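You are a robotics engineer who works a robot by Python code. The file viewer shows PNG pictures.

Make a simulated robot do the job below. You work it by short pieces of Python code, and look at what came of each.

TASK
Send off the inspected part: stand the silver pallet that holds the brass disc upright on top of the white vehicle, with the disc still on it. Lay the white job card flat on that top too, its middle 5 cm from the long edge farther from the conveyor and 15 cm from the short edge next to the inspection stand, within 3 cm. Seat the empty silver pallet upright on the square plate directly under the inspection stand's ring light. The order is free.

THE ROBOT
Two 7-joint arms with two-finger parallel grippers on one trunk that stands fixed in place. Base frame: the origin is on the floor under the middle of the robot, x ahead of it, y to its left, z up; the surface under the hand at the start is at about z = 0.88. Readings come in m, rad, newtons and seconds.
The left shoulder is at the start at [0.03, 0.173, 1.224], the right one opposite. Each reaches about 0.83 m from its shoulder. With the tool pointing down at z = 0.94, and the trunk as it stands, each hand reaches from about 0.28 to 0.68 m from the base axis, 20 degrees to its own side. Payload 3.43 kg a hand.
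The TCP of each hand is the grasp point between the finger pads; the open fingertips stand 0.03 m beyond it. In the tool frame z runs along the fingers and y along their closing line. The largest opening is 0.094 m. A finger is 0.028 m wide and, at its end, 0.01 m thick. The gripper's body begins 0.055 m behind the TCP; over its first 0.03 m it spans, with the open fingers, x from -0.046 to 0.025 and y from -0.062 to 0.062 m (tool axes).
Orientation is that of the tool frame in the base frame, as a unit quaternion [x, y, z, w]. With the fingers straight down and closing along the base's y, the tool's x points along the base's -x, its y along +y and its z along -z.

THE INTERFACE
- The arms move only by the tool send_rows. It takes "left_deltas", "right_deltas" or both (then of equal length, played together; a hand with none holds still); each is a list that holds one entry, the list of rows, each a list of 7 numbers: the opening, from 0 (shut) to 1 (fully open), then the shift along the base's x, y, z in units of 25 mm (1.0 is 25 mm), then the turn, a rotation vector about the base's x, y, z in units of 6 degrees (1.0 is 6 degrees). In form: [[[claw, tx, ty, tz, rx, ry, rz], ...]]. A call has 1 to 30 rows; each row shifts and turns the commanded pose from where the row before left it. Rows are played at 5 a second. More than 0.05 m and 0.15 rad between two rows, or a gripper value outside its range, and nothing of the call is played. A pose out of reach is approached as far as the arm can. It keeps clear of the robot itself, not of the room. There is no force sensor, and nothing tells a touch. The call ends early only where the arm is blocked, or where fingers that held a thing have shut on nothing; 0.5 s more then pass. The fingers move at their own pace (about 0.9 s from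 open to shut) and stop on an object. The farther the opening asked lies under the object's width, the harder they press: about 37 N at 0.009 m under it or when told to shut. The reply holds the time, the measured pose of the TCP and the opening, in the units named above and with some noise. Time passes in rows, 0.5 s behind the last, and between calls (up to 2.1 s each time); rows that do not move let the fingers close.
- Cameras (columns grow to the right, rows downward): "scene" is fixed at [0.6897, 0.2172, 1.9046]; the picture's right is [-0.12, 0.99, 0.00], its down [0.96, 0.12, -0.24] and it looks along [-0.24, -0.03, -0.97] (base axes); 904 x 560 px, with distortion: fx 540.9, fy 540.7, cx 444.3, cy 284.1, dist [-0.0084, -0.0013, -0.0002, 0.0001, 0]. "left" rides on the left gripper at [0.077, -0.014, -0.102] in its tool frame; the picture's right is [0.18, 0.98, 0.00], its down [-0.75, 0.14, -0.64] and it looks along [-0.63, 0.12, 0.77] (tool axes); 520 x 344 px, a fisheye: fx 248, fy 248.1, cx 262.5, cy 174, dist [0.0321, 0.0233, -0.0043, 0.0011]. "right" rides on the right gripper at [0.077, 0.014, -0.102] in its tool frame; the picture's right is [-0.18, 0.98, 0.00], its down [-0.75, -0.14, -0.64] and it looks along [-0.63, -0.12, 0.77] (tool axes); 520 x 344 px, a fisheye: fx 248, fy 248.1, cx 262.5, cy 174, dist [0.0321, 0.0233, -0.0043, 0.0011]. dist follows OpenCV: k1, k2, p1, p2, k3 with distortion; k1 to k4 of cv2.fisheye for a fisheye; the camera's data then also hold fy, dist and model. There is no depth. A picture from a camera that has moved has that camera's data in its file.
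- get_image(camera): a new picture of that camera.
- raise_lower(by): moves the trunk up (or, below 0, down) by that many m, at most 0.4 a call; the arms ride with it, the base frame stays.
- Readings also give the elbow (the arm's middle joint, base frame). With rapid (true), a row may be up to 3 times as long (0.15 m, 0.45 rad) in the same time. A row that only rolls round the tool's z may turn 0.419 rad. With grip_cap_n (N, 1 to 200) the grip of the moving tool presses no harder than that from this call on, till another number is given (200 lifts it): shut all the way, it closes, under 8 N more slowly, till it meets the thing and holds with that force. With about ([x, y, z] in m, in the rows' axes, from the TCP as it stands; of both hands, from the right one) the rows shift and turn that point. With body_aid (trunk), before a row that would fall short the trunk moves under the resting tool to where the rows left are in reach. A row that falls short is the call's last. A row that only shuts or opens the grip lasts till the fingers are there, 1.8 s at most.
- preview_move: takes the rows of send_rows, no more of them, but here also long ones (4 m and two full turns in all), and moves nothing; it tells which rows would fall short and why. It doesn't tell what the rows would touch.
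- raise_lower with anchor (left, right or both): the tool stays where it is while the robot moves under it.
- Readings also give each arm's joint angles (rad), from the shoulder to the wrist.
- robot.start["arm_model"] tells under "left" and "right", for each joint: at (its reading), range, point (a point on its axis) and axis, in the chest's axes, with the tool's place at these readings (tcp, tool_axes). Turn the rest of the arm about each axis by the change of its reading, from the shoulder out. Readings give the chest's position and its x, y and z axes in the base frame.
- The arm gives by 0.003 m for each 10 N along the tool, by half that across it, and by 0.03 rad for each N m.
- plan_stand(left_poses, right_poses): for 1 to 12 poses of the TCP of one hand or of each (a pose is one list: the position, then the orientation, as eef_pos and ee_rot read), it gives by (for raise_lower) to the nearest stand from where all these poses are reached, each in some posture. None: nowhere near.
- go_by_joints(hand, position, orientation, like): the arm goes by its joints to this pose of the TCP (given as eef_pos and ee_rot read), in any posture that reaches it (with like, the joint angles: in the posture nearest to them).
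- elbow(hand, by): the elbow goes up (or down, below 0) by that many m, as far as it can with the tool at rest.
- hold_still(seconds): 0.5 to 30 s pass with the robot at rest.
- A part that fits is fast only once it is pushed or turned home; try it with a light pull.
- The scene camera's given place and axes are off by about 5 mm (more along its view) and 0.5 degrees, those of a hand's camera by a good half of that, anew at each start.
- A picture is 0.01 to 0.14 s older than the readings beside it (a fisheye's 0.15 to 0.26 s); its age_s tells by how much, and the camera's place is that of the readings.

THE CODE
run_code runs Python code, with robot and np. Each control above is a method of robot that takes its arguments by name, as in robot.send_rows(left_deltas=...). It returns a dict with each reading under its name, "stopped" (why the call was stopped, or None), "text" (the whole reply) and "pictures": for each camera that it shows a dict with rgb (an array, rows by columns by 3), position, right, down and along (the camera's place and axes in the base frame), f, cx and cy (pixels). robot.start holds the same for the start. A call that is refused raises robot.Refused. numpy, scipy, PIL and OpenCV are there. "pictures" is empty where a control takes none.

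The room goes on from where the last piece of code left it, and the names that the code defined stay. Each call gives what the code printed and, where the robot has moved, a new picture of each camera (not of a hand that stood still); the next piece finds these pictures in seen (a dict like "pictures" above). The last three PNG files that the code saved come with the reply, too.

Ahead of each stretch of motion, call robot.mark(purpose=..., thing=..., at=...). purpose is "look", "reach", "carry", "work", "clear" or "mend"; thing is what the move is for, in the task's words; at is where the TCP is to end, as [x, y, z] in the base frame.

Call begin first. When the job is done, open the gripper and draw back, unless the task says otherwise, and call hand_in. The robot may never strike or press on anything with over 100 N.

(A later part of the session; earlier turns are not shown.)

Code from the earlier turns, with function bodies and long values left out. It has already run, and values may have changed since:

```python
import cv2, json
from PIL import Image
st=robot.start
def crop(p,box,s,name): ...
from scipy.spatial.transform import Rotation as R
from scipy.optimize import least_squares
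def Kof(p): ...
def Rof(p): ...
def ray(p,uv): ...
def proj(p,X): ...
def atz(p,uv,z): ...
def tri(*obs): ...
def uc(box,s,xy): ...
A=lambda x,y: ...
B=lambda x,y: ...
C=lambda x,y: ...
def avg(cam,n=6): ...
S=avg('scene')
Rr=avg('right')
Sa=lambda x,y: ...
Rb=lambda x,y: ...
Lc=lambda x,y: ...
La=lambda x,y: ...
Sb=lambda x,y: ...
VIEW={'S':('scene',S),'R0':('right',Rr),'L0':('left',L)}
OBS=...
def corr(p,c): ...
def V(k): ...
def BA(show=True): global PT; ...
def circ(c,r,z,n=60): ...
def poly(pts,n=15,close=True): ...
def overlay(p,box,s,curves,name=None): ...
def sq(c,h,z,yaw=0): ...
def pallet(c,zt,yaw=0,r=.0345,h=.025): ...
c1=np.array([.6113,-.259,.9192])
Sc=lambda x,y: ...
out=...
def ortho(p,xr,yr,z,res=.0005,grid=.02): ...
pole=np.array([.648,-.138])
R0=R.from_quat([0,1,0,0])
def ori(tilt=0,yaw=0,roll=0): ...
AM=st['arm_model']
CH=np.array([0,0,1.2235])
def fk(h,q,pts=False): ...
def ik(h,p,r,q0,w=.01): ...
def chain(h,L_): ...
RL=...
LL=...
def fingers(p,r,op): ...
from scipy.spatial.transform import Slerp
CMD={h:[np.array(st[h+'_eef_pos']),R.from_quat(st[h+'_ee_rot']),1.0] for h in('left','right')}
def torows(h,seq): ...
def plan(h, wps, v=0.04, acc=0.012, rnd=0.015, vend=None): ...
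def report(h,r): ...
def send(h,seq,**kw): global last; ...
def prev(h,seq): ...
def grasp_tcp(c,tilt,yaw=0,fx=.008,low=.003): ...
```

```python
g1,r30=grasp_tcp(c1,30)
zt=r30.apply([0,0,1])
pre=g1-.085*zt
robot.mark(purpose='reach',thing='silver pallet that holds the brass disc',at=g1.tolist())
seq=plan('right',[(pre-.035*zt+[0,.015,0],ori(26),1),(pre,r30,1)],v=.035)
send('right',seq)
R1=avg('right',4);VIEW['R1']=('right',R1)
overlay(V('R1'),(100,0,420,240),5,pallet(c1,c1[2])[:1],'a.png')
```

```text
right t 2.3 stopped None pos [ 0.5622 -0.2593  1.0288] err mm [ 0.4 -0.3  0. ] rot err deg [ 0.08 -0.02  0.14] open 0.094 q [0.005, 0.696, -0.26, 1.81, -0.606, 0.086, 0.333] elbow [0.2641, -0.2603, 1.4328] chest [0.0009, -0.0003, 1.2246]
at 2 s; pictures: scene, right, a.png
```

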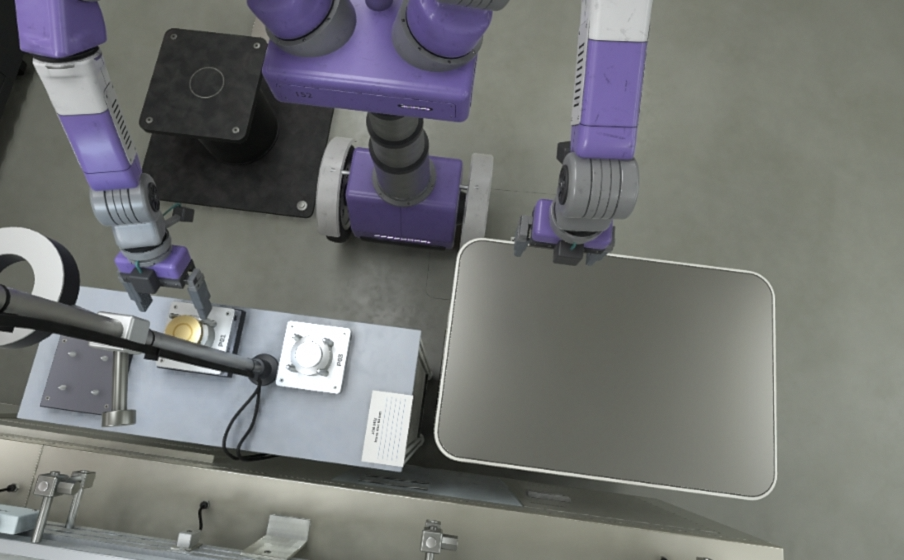

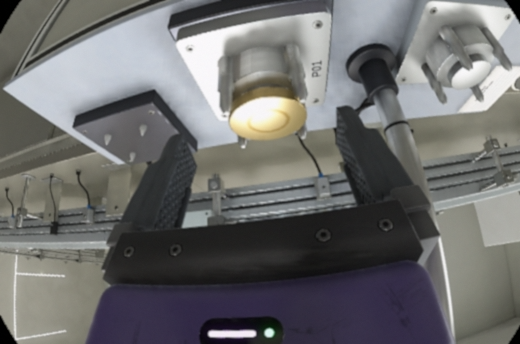

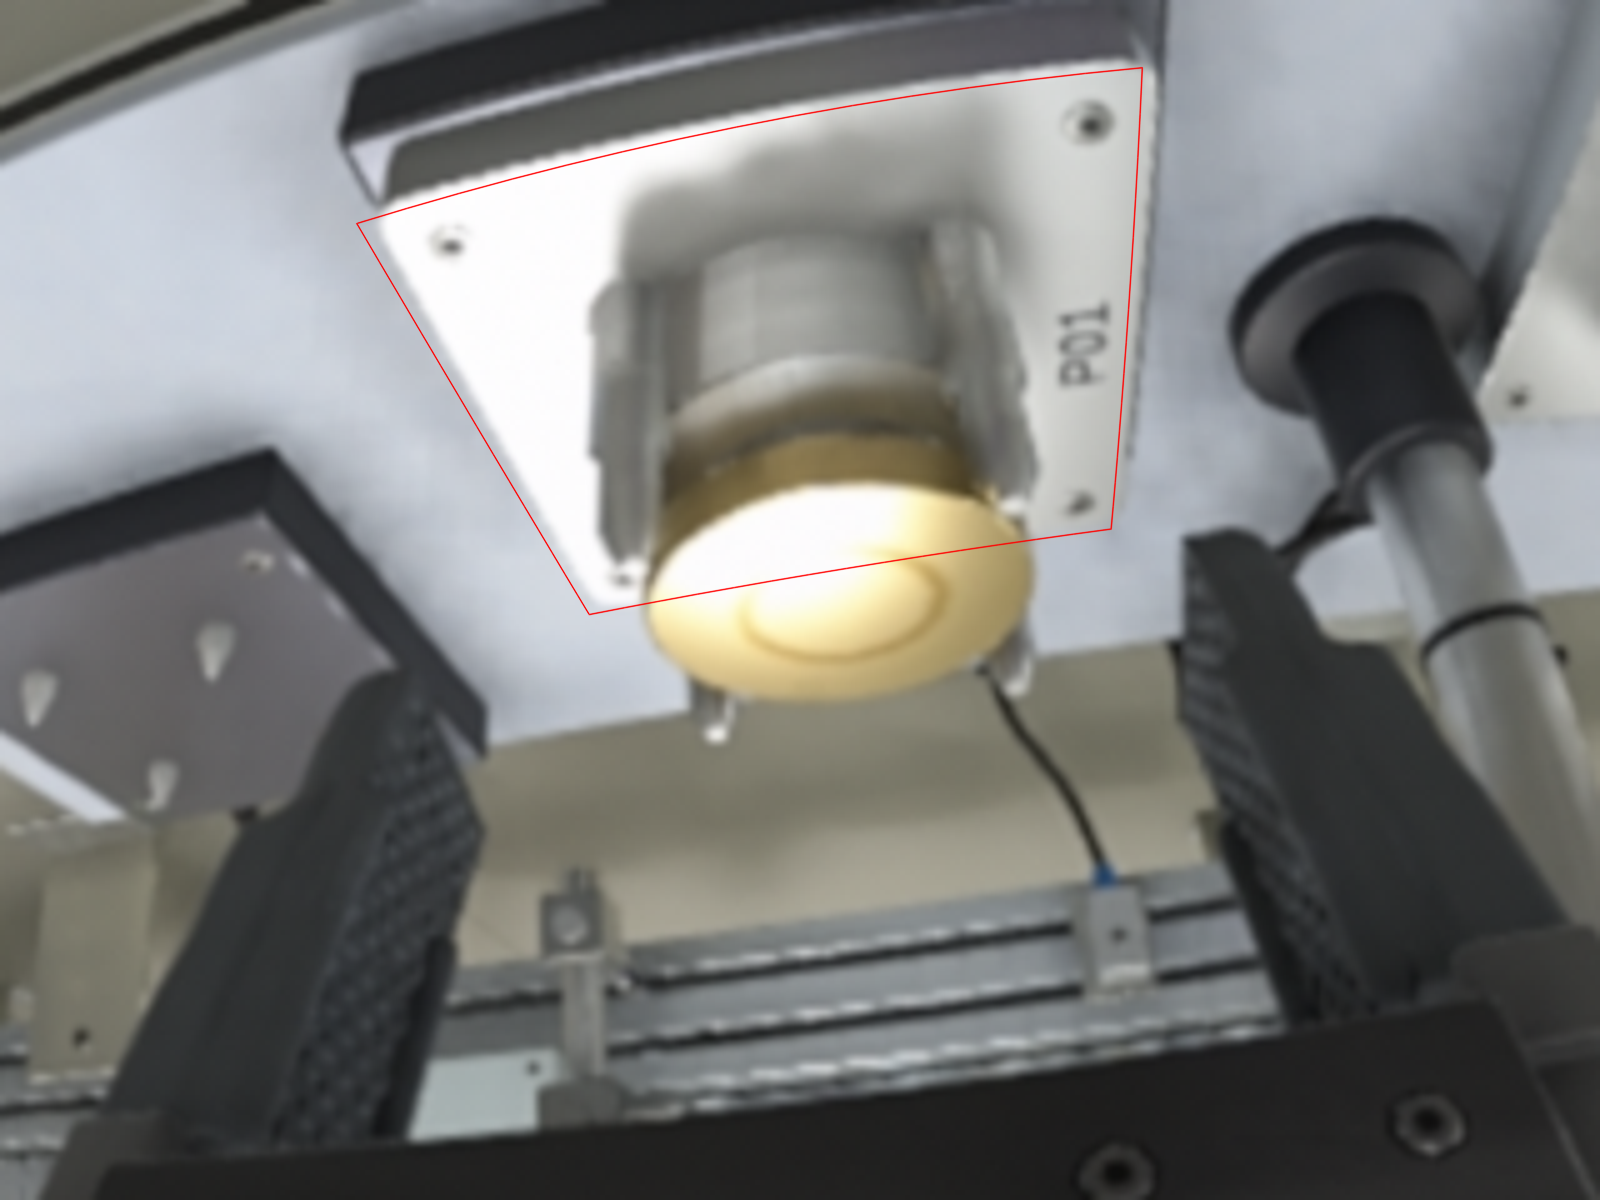

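```python
def dark(p,uv,r=3):
    g=p['rgb'].astype(float).mean(2);g=cv2.GaussianBlur(g,(0,0),2.5)-cv2.GaussianBlur(g,(0,0),.8)
    x,y=int(round(uv[0])),int(round(uv[1]));w=g[y-r:y+r+1,x-r:x+r+1];j,i=np.unravel_index(w.argmax(),w.shape);x+=i-r;y+=j-r
    dx=.5*(g[y,x-1]-g[y,x+1])/(g[y,x-1]-2*g[y,x]+g[y,x+1]);dy=.5*(g[y-1,x]-g[y+1,x])/(g[y-1,x]-2*g[y,x]+g[y+1,x]);return (x+dx,y+dy)
U=lambda x,y:uc((100,0),5,(x,y))
OBS['p1h1']['R1']=U(450,243);OBS['p1h2']['R1']=U(1090,122);OBS['p1h4']['R1']=U(1080,502);OBS['p3h3']['R1']=U(1518,397)
OBS['p1h3']={'R1':U(623,578),'S':Sb(254,643)}
OBS['p3h1']['R1']=dark(R1,(434,10))
OBS['sp1']['R1']=dark(R1,proj(V('R1'),PT['sp1'])[0]+[2,-1],2)
BA()
c1=np.mean([PT['p1h%d'%i] for i in(1,2,3,4)],0);c3=np.mean([PT['p3h%d'%i] for i in(1,2,3,4)],0);print(c1,c3)
overlay(V('R1'),(150,0,370,160),7,pallet(c1,c1[2])+[circ(c1,.032,c1[2]+.048)],'a.png')
overlay(V('R1'),(380,0,520,130),9,pallet(c3,c3[2]),'b.png')
crop(R1,(0,60,210,180),7,'c.png')
```

```text
p3h1 [ 0.5666 -0.0901  0.8972] {'S': [0.1, 0.3], 'R0': [-0.2, 0.3], 'L0': [-0.0, 0.3], 'R1': [0.1, -0.8]}
p3h2 [0.5666 0.0097 0.8971] {'S': [-0.2, -0.2], 'R0': [0.0, 0.1], 'L0': [0.3, -0.0]}
p3h3 [ 0.6666 -0.0898  0.897 ] {'S': [0.1, 0.0], 'R0': [-0.4, 0.5], 'R1': [0.3, -0.2]}
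p3h4 [0.6664 0.0094 0.897 ] {'S': [-0.1, -0.3], 'L0': [0.2, 0.3]}
p3top [ 0.6167 -0.0405  0.935 ] {'S': [-0.3, -0.0], 'R0': [0.2, 0.1], 'L0': [0.1, -0.3]}
p3t1 [ 0.5895 -0.0684  0.9511] {'S': [-0.1, -0.1], 'L0': [0.2, 0.1]}
p3t2 [ 0.5887 -0.0127  0.9507] {'S': [0.3, -0.1], 'L0': [-1.1, 0.4]}
p3t3 [ 0.6443 -0.0679  0.9512] {'S': [-0.1, 0.1], 'R0': [-0.0, -0.1], 'L0': [0.2, -0.2]}
p3t4 [ 0.6442 -0.0131  0.9511] {'S': [0.1, 0.3], 'L0': [-0.2, -0.3]}
tblNL [0.5402 0.15   0.8776] {'S': [0.0, 0.1], 'R0': [0.0, -0.1], 'L0': [-0.1, 0.1]}
cardNL [0.6624 0.1522 0.8815] {'S': [-0.1, 0.0], 'R0': [0.0, -0.0]}
cardNR [0.6626 0.0762 0.8803] {'S': [0.0, 0.0], 'L0': [-0.0, -0.0]}
p1h1 [ 0.5604 -0.3054  0.9197] {'S': [-0.1, -0.1], 'R0': [0.0, -0.3], 'R1': [0.0, 0.2]}
p1h2 [ 0.5605 -0.2062  0.9199] {'S': [-0.0, -0.1], 'R0': [0.4, -0.3], 'R1': [-0.2, 0.1]}
p1h4 [ 0.6596 -0.2057  0.9198] {'R0': [0.8, -0.7], 'L0': [-0.2, -0.1], 'R1': [-0.2, 0.4]}
tblFR [ 0.7974 -0.5693  0.8776] {'S': [0.1, 0.1], 'R0': [-0.2, -0.0]}
sp1 [ 0.6482 -0.5064  0.9018] {'S': [-0.0, -0.0], 'R0': [-0.9, 0.3], 'R1': [0.3, -0.3]}
p1h3 [ 0.6604 -0.3061  0.9188] {'R1': [-0.1, 0.1], 'S': [0.1, 0.0]}
{'scene': array([-0.0017,  0.0019,  0.0025, -0.0027, -0.0013, -0.0028]), 'right': array([ 0.0001, -0.0014, -0.0026,  0.0025,  0.0038,  0.0037]), 'left': array([-0.0003,  0.0009,  0.0039, -0.0024,  0.0012,  0.0007])}
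[ 0.6102 -0.2558  0.9195] [ 0.6166 -0.0402  0.8971]
at 2 s; pictures: a.png, b.png, c.png
```

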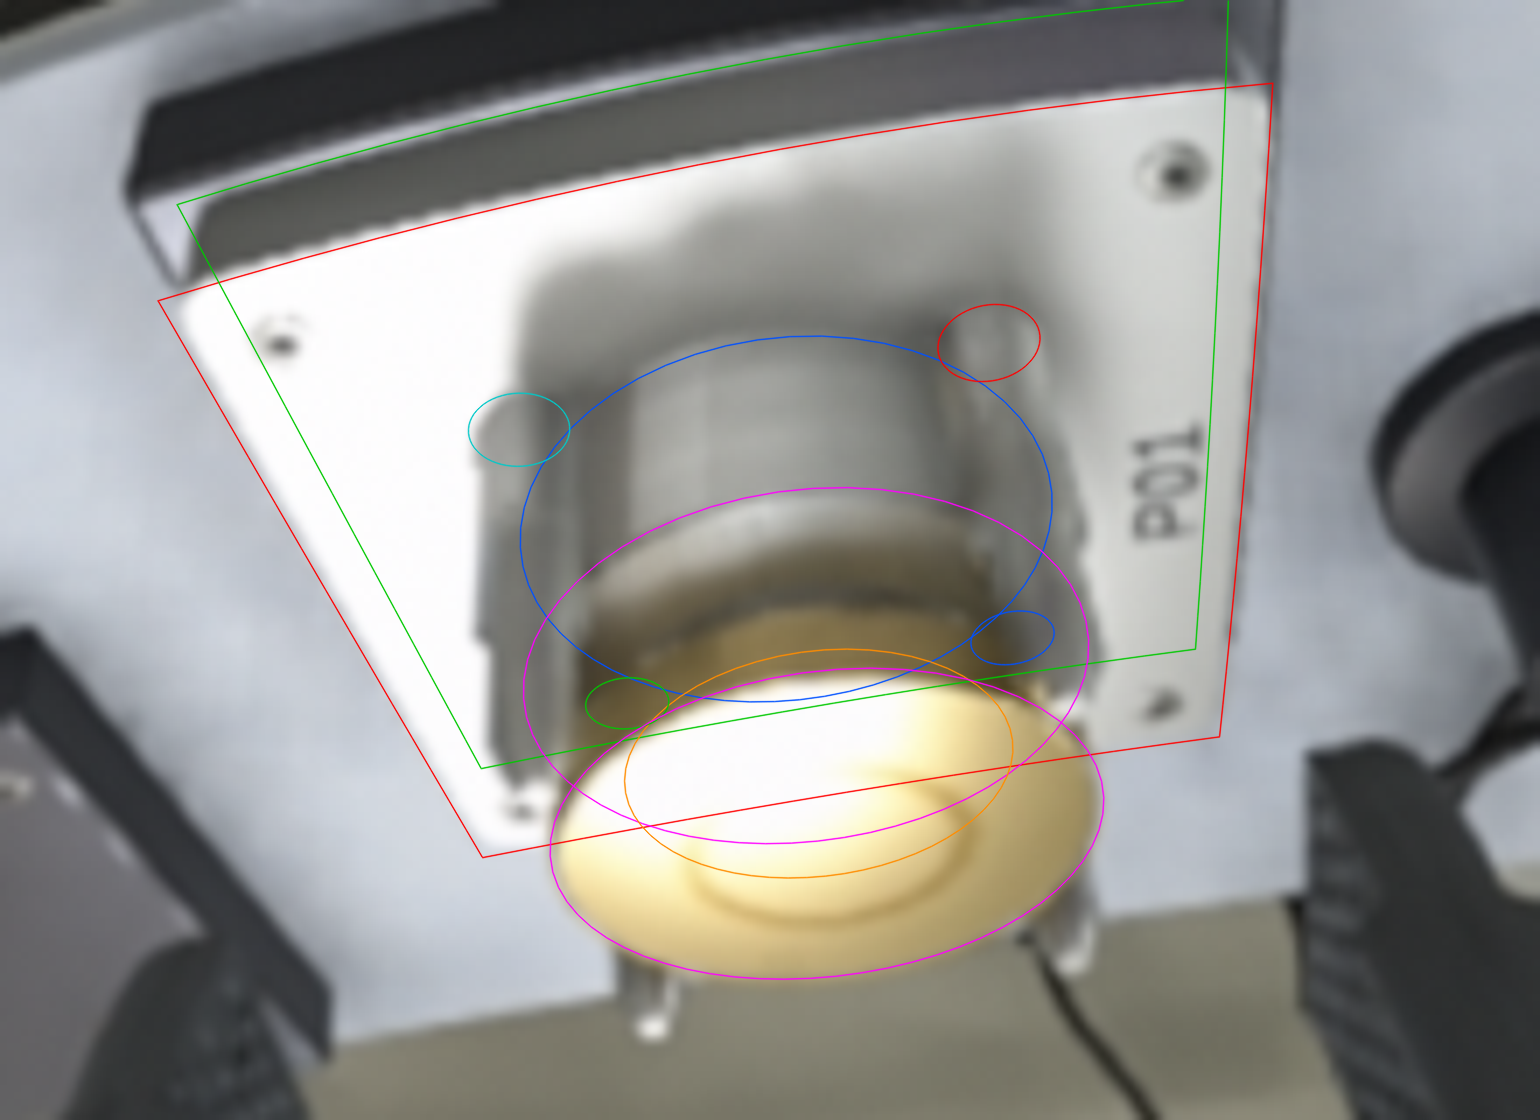

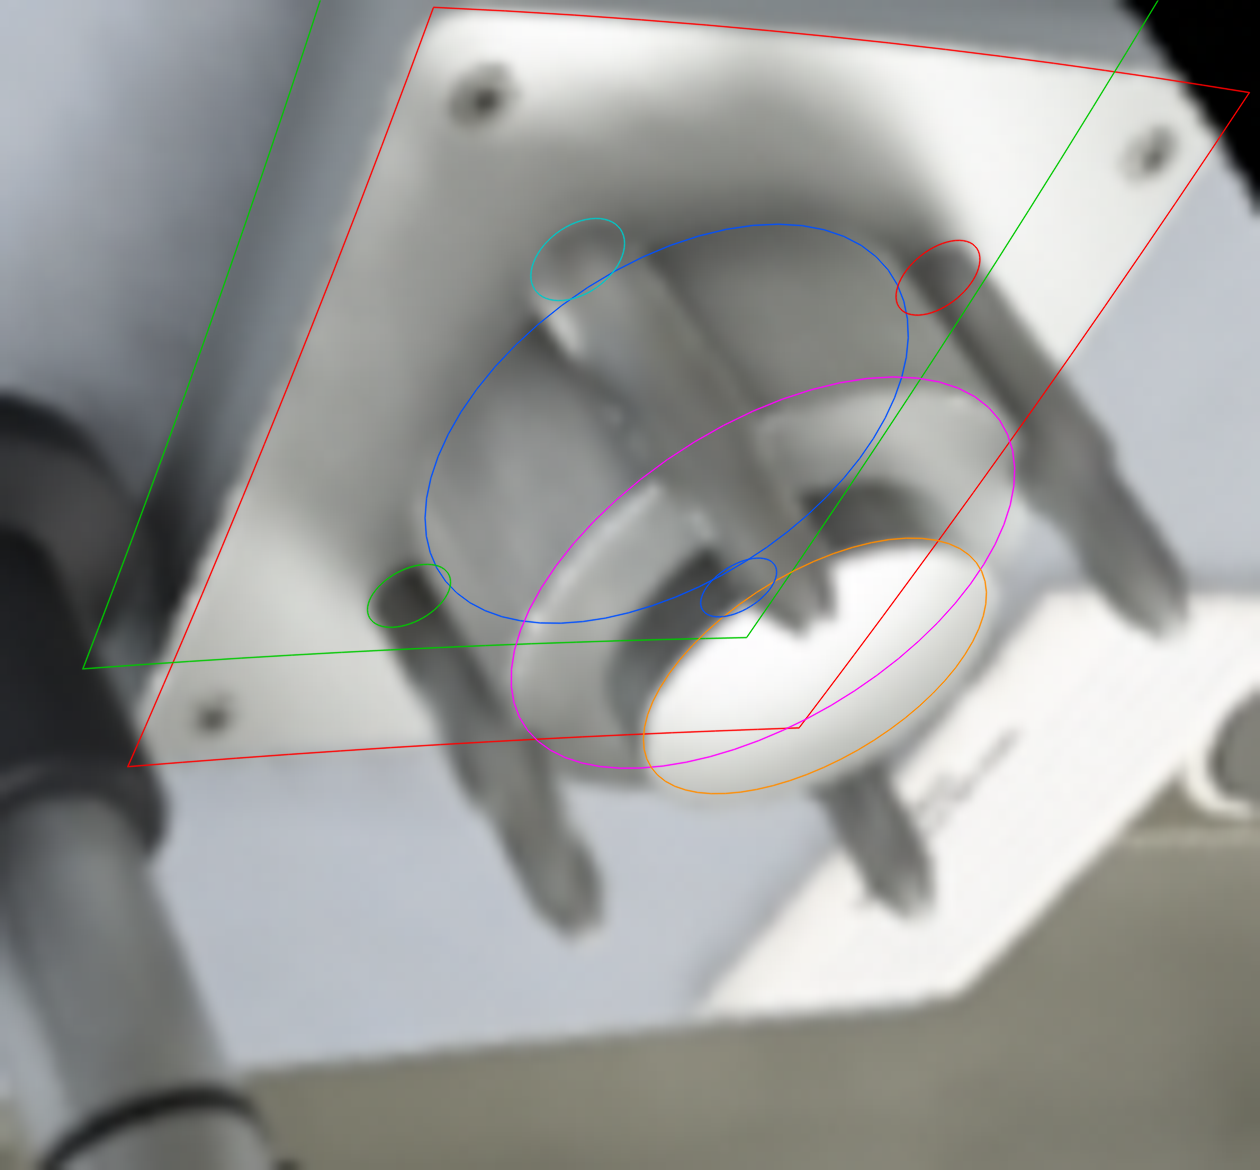

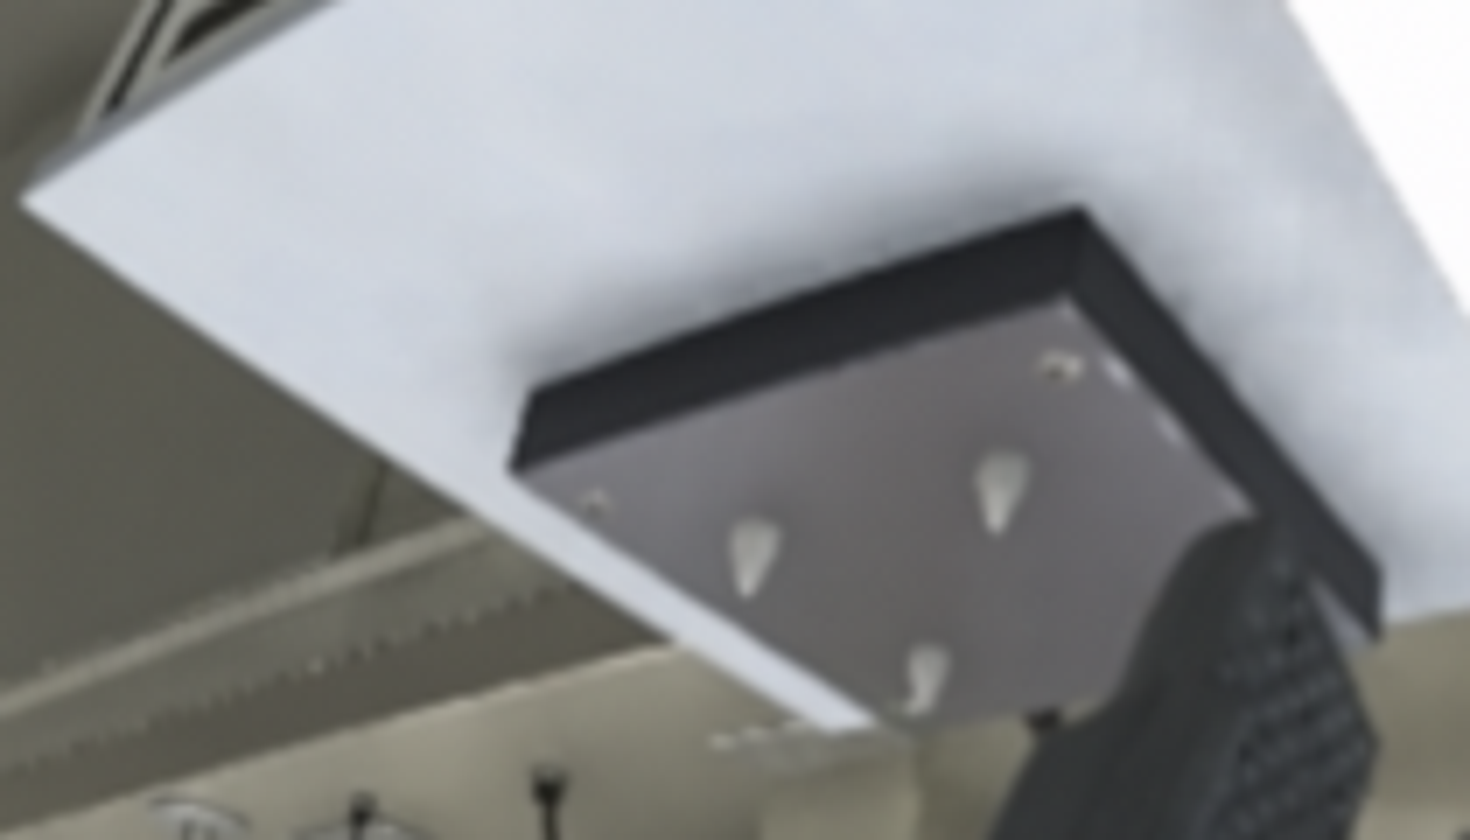

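```python
g1,r30=grasp_tcp(c1,30,low=.004)
robot.mark(purpose='reach',thing='silver pallet that holds the brass disc',at=g1.tolist())
send('right',plan('right',[(g1-.06*zt,r30,1),(g1,r30,.95)],v=.02,acc=.008))
R2=avg('right',4);VIEW['R2']=('right',R2)
overlay(V('R2'),(90,0,440,240),4,pallet(c1,c1[2])[:1]+[circ(c1,.032,c1[2]+.048)],'a.png')
```

```text
right t 4.1 stopped None pos [ 0.6054 -0.2558  0.9579] err mm [2.2 0.  1.4] rot err deg [0.16 0.09 0.28] open 0.0898 q [0.072, 0.942, -0.227, 1.58, -0.59, 0.061, 0.328] elbow [0.3095, -0.2549, 1.3666] chest [0.001, -0.0004, 1.2246]
at 4 s; pictures: scene, right, a.png
```

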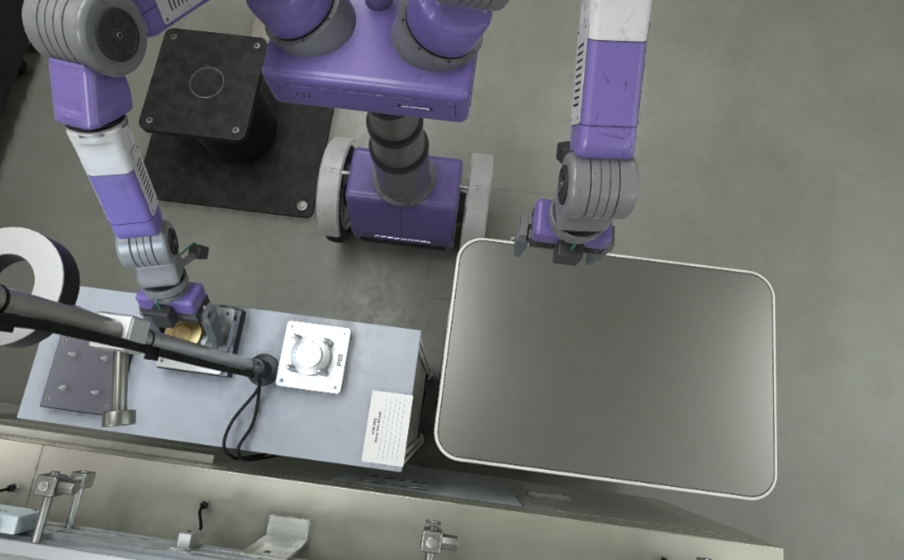

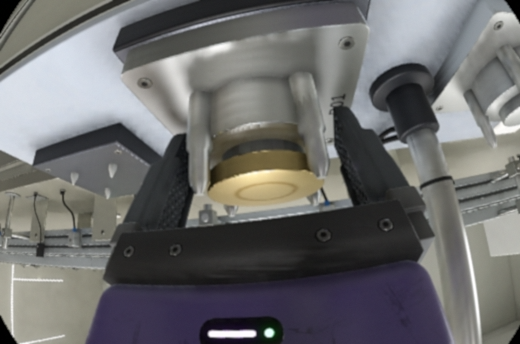

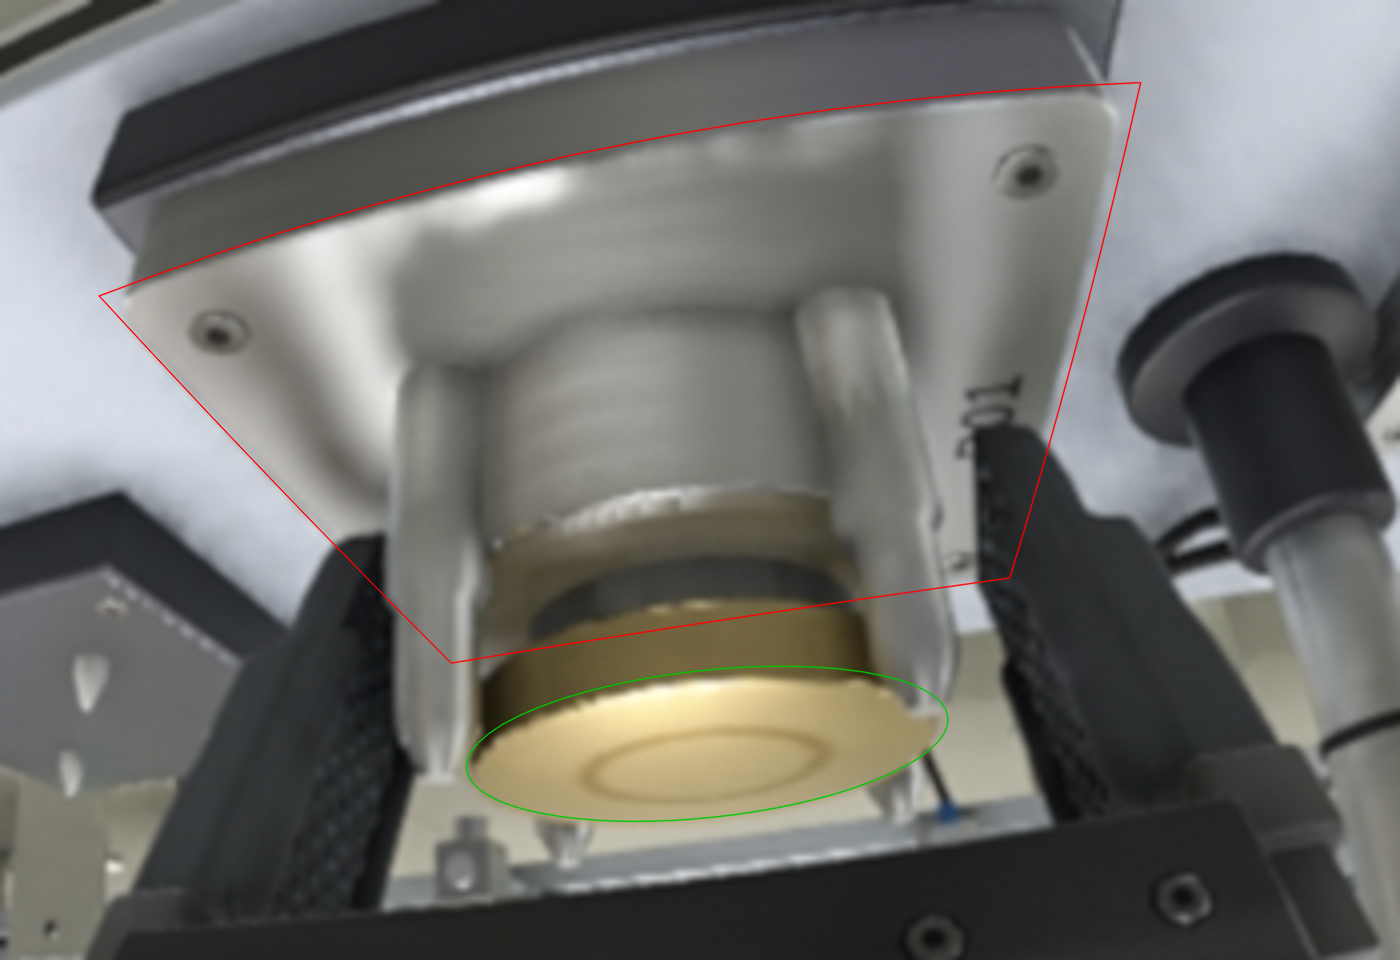

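```python
def mount(p,pos,rot): 
    r=R.from_quat(rot);return r.inv().apply(p['position']-np.array(pos)),r.inv()*R.from_matrix(Rof(p))
for p,s_ in[(Rr,st),(R2,last)]:
    m=mount(p,s_['right_eef_pos'],s_['right_ee_rot']);print(m[0],m[1].as_rotvec())
U=lambda x,y:uc((90,0),4,(x,y))
OBS['p1h1']['R2']=U(218,335);OBS['p1h2']['R2']=U(1028,174);OBS['p1h4']['R2']=U(957,562);OBS['p3h1']['R2']=dark(R2,(499,25));OBS['p3h3']['R2']=U(1393,435)
OBS['p3h2']['R1']=uc((380,0),9,(1152,155))
BA(False);print(np.mean([PT['p1h%d'%i] for i in(1,2,3,4)],0),np.mean([PT['p3h%d'%i] for i in(1,2,3,4)],0))
send('right',[(g1,r30,0)])
R3=avg('right',4);VIEW['R3']=('right',R3);grip1=last
m=mount(R3,last['right_eef_pos'],last['right_ee_rot']);print(m[0],m[1].as_rotvec())
print([dark(p,u) for p in(R2,R3) for u in(U(218,335),U(1028,174))])
```

```text
[ 0.0761  0.014  -0.1022] [-0.5065 -0.6072  1.6768]
[ 0.0782  0.0135 -0.1009] [-0.5043 -0.6108  1.6744]
{'scene': array([ 0.0008,  0.0013,  0.0002, -0.0056, -0.0041, -0.0042]), 'right': array([-0.0003, -0.0021, -0.002 , -0.0076,  0.0052,  0.0031]), 'left': array([-0.0006,  0.002 ,  0.005 , -0.0041,  0.0014, -0.0009])}
[ 0.614  -0.2573  0.919 ] [ 0.6198 -0.0406  0.897 ]
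right t 5.5 stopped None pos [ 0.6051 -0.2556  0.958 ] err mm [1.9 0.2 1.5] rot err deg [ 0.11 -0.02  0.03] open 0.0712 q [0.066, 0.942, -0.232, 1.581, -0.586, 0.059, 0.332] elbow [0.3093, -0.2554, 1.3659] chest [0.001, -0.0004, 1.2246]
[ 0.0787  0.0135 -0.1018] [-0.5035 -0.6071  1.6769]
[(np.float64(143.647374689673), np.float64(83.88429610693959)), (np.float64(346.26064942523993), np.float64(43.676189603794455)), (np.float64(143.11505072110842), np.float64(84.60680224083798)), (np.float64(347.0354377411102), np.float64(44.34176342002252))]
at 6 s; pictures: scene, right
```

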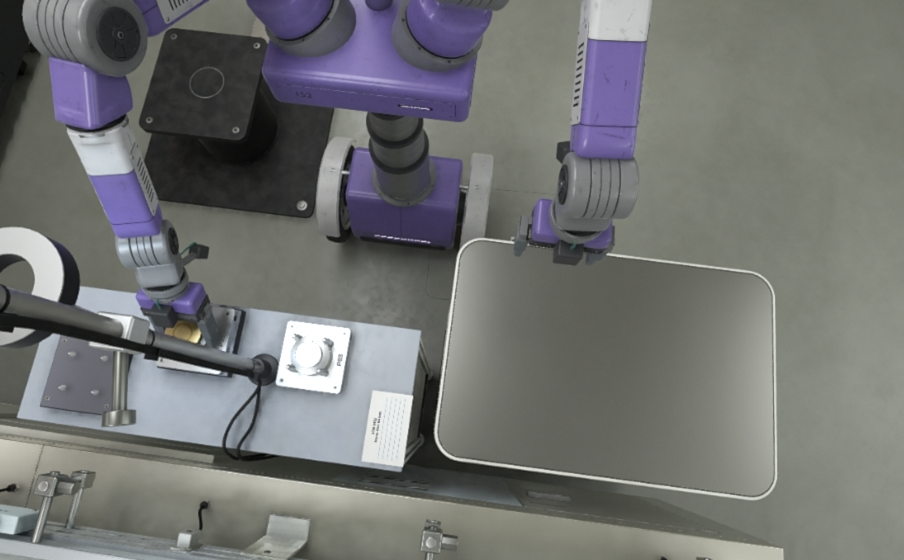

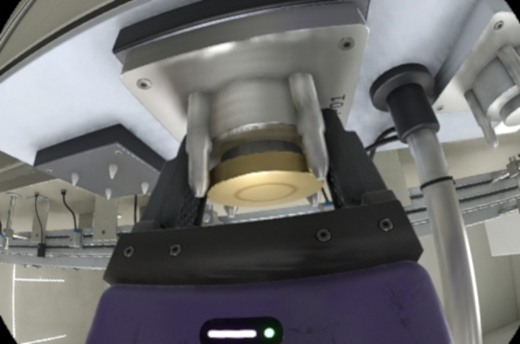

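```python
d1,rd1=grasp_tcp([.545,.30,.869],30,30,low=.004)
robot.mark(purpose='carry',thing='silver pallet that holds the brass disc',at=d1.tolist())
send('right',plan('right',[(g1+[0,0,.045],r30,0)],v=.012,acc=.004))
R4=avg('right',4);VIEW['R4']=('right',R4)
m=mount(R4,last['right_eef_pos'],last['right_ee_rot']);print(m[0],m[1].as_rotvec())
print(np.array([dark(p,u,6) for p in(R3,R4) for u in(U(218,335),U(1028,174))]))
print(R3['position'],R4['position'],np.degrees(R.from_matrix(Rof(R4)@Rof(R3).T).as_rotvec()))
print(fk('right',grip1['right_joint angles'])[0],fk('right',last['right_joint angles'])[0])
BA()
```

```text
right t 7.3 stopped None pos [ 0.6043 -0.256   1.003 ] err mm [ 1.1 -0.2  1.5] rot err deg [0.08 0.09 0.14] open 0.0712 q [0.068, 0.834, -0.183, 1.611, -0.581, 0.15, 0.305] elbow [0.2916, -0.2615, 1.3923] chest [0.0023, 0.0002, 1.224]
[ 0.0772  0.013  -0.1012] [-0.5042 -0.6081  1.6767]
[[143.1151  84.6068]
 [347.0354  44.3418]
 [143.1001  84.4151]
 [346.8599  44.1926]]
[ 0.486  -0.2423  1.0068] [ 0.4869 -0.2434  1.0522] [-0.0387  0.0495  0.0959]
[ 0.6044 -0.256   0.9585] [ 0.6041 -0.2564  1.0035]
p3h1 [ 0.5698 -0.0907  0.8969] {'S': [0.2, 0.2], 'R0': [-0.2, 0.4], 'L0': [0.0, 0.3], 'R1': [-0.5, -0.0], 'R2': [0.9, -0.2]}
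p3h2 [0.5693 0.0094 0.8971] {'S': [-0.1, -0.4], 'R0': [0.2, 0.0], 'L0': [0.2, -0.1], 'R1': [-0.3, 0.1]}
p3h3 [ 0.6704 -0.0903  0.897 ] {'S': [0.1, 0.1], 'R0': [-0.4, 0.5], 'R1': [-0.4, 0.1], 'R2': [2.2, -0.2]}
p3h4 [0.6697 0.0092 0.8969] {'S': [-0.1, -0.3], 'L0': [0.2, 0.3]}
p3top [ 0.6198 -0.0409  0.9348] {'S': [-0.3, -0.0], 'R0': [0.1, 0.1], 'L0': [0.1, -0.4]}
p3t1 [ 0.5926 -0.0689  0.951 ] {'S': [-0.1, -0.2], 'L0': [0.2, 0.1]}
p3t2 [ 0.5917 -0.0131  0.9506] {'S': [0.3, -0.1], 'L0': [-1.1, 0.4]}
p3t3 [ 0.6475 -0.0683  0.9511] {'S': [-0.1, 0.1], 'R0': [-0.0, -0.1], 'L0': [0.2, -0.2]}
p3t4 [ 0.6473 -0.0134  0.951 ] {'S': [0.1, 0.3], 'L0': [-0.2, -0.3]}
tblNL [0.543  0.1497 0.8773] {'S': [-0.1, 0.1], 'R0': [0.2, -0.1], 'L0': [-0.1, 0.1]}
cardNL [0.6655 0.1522 0.8818] {'S': [-0.1, 0.1], 'R0': [0.1, -0.1]}
cardNR [0.6658 0.076  0.8801] {'S': [0.0, 0.0], 'L0': [-0.0, -0.0]}
p1h1 [ 0.564  -0.3068  0.9191] {'S': [0.1, -0.0], 'R0': [0.2, -0.1], 'R1': [0.0, 1.2], 'R2': [-0.1, -0.2]}
p1h2 [ 0.5638 -0.2075  0.9191] {'S': [-0.0, -0.1], 'R0': [0.3, -0.2], 'R1': [-1.5, 1.0], 'R2': [0.2, -0.1]}
p1h4 [ 0.6639 -0.2077  0.919 ] {'R0': [0.4, -0.8], 'L0': [-0.2, -0.1], 'R1': [-2.0, 0.4], 'R2': [0.2, 0.1]}
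tblFR [ 0.8026 -0.5722  0.8776] {'S': [-0.0, 0.2], 'R0': [-0.0, -0.6]}
sp1 [ 0.6524 -0.5089  0.9019] {'S': [-0.1, -0.1], 'R0': [-0.9, 0.2], 'R1': [0.6, -0.3]}
p1h3 [ 0.6643 -0.3073  0.9189] {'R1': [-0.1, 0.1], 'S': [0.3, 0.0]}
{'scene': array([ 0.0008,  0.0013,  0.0002, -0.0056, -0.0041, -0.0042]), 'right': array([-0.0003, -0.0021, -0.002 , -0.0076,  0.0052,  0.0031]), 'left': array([-0.0006,  0.002 ,  0.005 , -0.0041,  0.0014, -0.0009])}
at 7 s; pictures: scene, right
```

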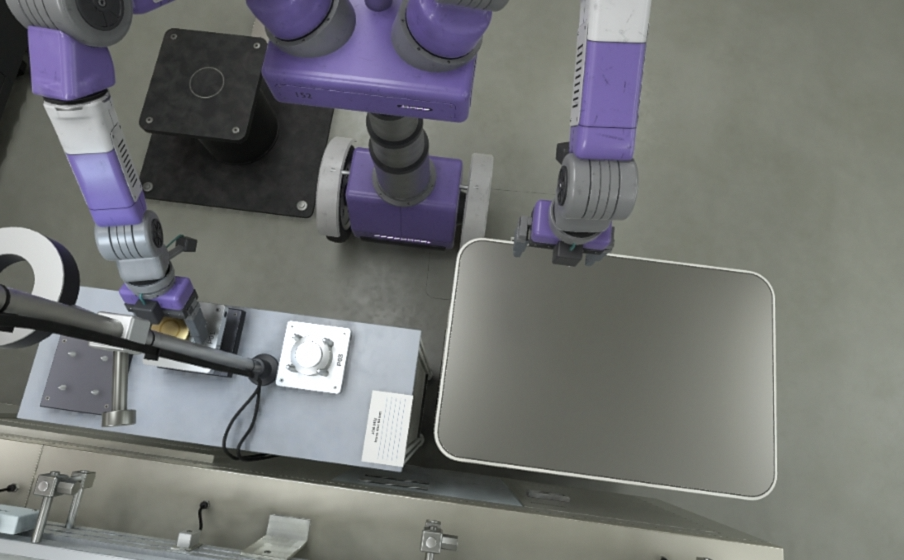

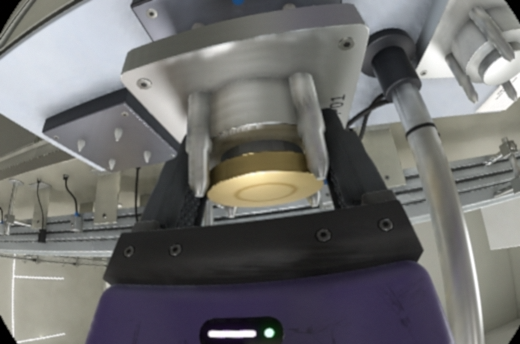

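```python
def send2(sr,sl,**kw):
    global last
    n=max(len(sr),len(sl));sr=sr+[sr[-1]]*(n-len(sr));sl=sl+[sl[-1]]*(n-len(sl));assert n<=30,n
    last=robot.send_rows(right_deltas=[torows('right',sr)],left_deltas=[torows('left',sl)],**kw)
    for h,s in(('right',sr),('left',sl)):CMD[h]=[np.array(s[-1][0]),s[-1][1],s[-1][2]];report(h,last)
    if last['stopped']:print(last['text']);raise RuntimeError('stopped')
d1,rd1=grasp_tcp([.55,.30,.869],30,30,low=.004)
sr=plan('right',[([.52,-.235,1.03],r30,0),([.52,.06,1.03],ori(30,15),0),(d1+[0,-.01,.08],rd1,0),(d1+[0,0,.025],rd1,0,.02)],v=.036,acc=.008,rnd=.025)
sl=plan('left',[([.51,.42,1.19],ori(20),.8)],v=.02,acc=.008)
print(len(sr),len(sl));t=robot.preview_move(right_deltas=[torows('right',sr+[(d1-[0,0,.005],rd1,0)])])['text'];print(t)
if 'every row' in t:
    robot.mark(purpose='carry',thing='silver pallet that holds the brass disc',at=d1.tolist())
    send2(sr,sl)
    R5=avg('right',4);VIEW['R5']=('right',R5);L5=avg('left',4);VIEW['L5']=('left',L5);S5=avg('scene',4);VIEW['S5']=('scene',S5)
    print(np.array([dark(p,u,6) for p in(R4,R5) for u in(U(218,335),U(1028,174))]))
    crop(S5,(130,280,300,400),8,'a.png');crop(S5,(420,270,570,400),8,'b.png');crop(L5,(0,0,300,150),5,'c.png')
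```

```text
24 9
every row is in reach
right t 13.1 stopped None pos [0.5461 0.295  0.9327] err mm [ 2.2 -1.5  1.7] rot err deg [-0.03  0.33  0.27] open 0.0712 q [-0.759, 1.669, -0.19, 0.689, -0.332, 0.536, 0.461] elbow [0.2639, 0.0486, 1.235] chest [0.0019, -0.0002, 1.224]
left t 13.1 stopped None pos [0.509  0.4204 1.1908] err mm [-1.   0.4  0.8] rot err deg [ 0.04 -0.15 -0.23] open 0.0757 q [0.424, 0.37, 0.023, 1.494, -0.232, 0.826, -0.349] elbow [0.1671, 0.326, 1.4744] chest [0.0019, -0.0002, 1.224]
[[143.1001  84.4151]
 [346.8599  44.1926]
 [143.1151  84.4149]
 [346.1666  44.2939]]
at 13 s; pictures: scene, right, left, a.png, b.png, c.png
```

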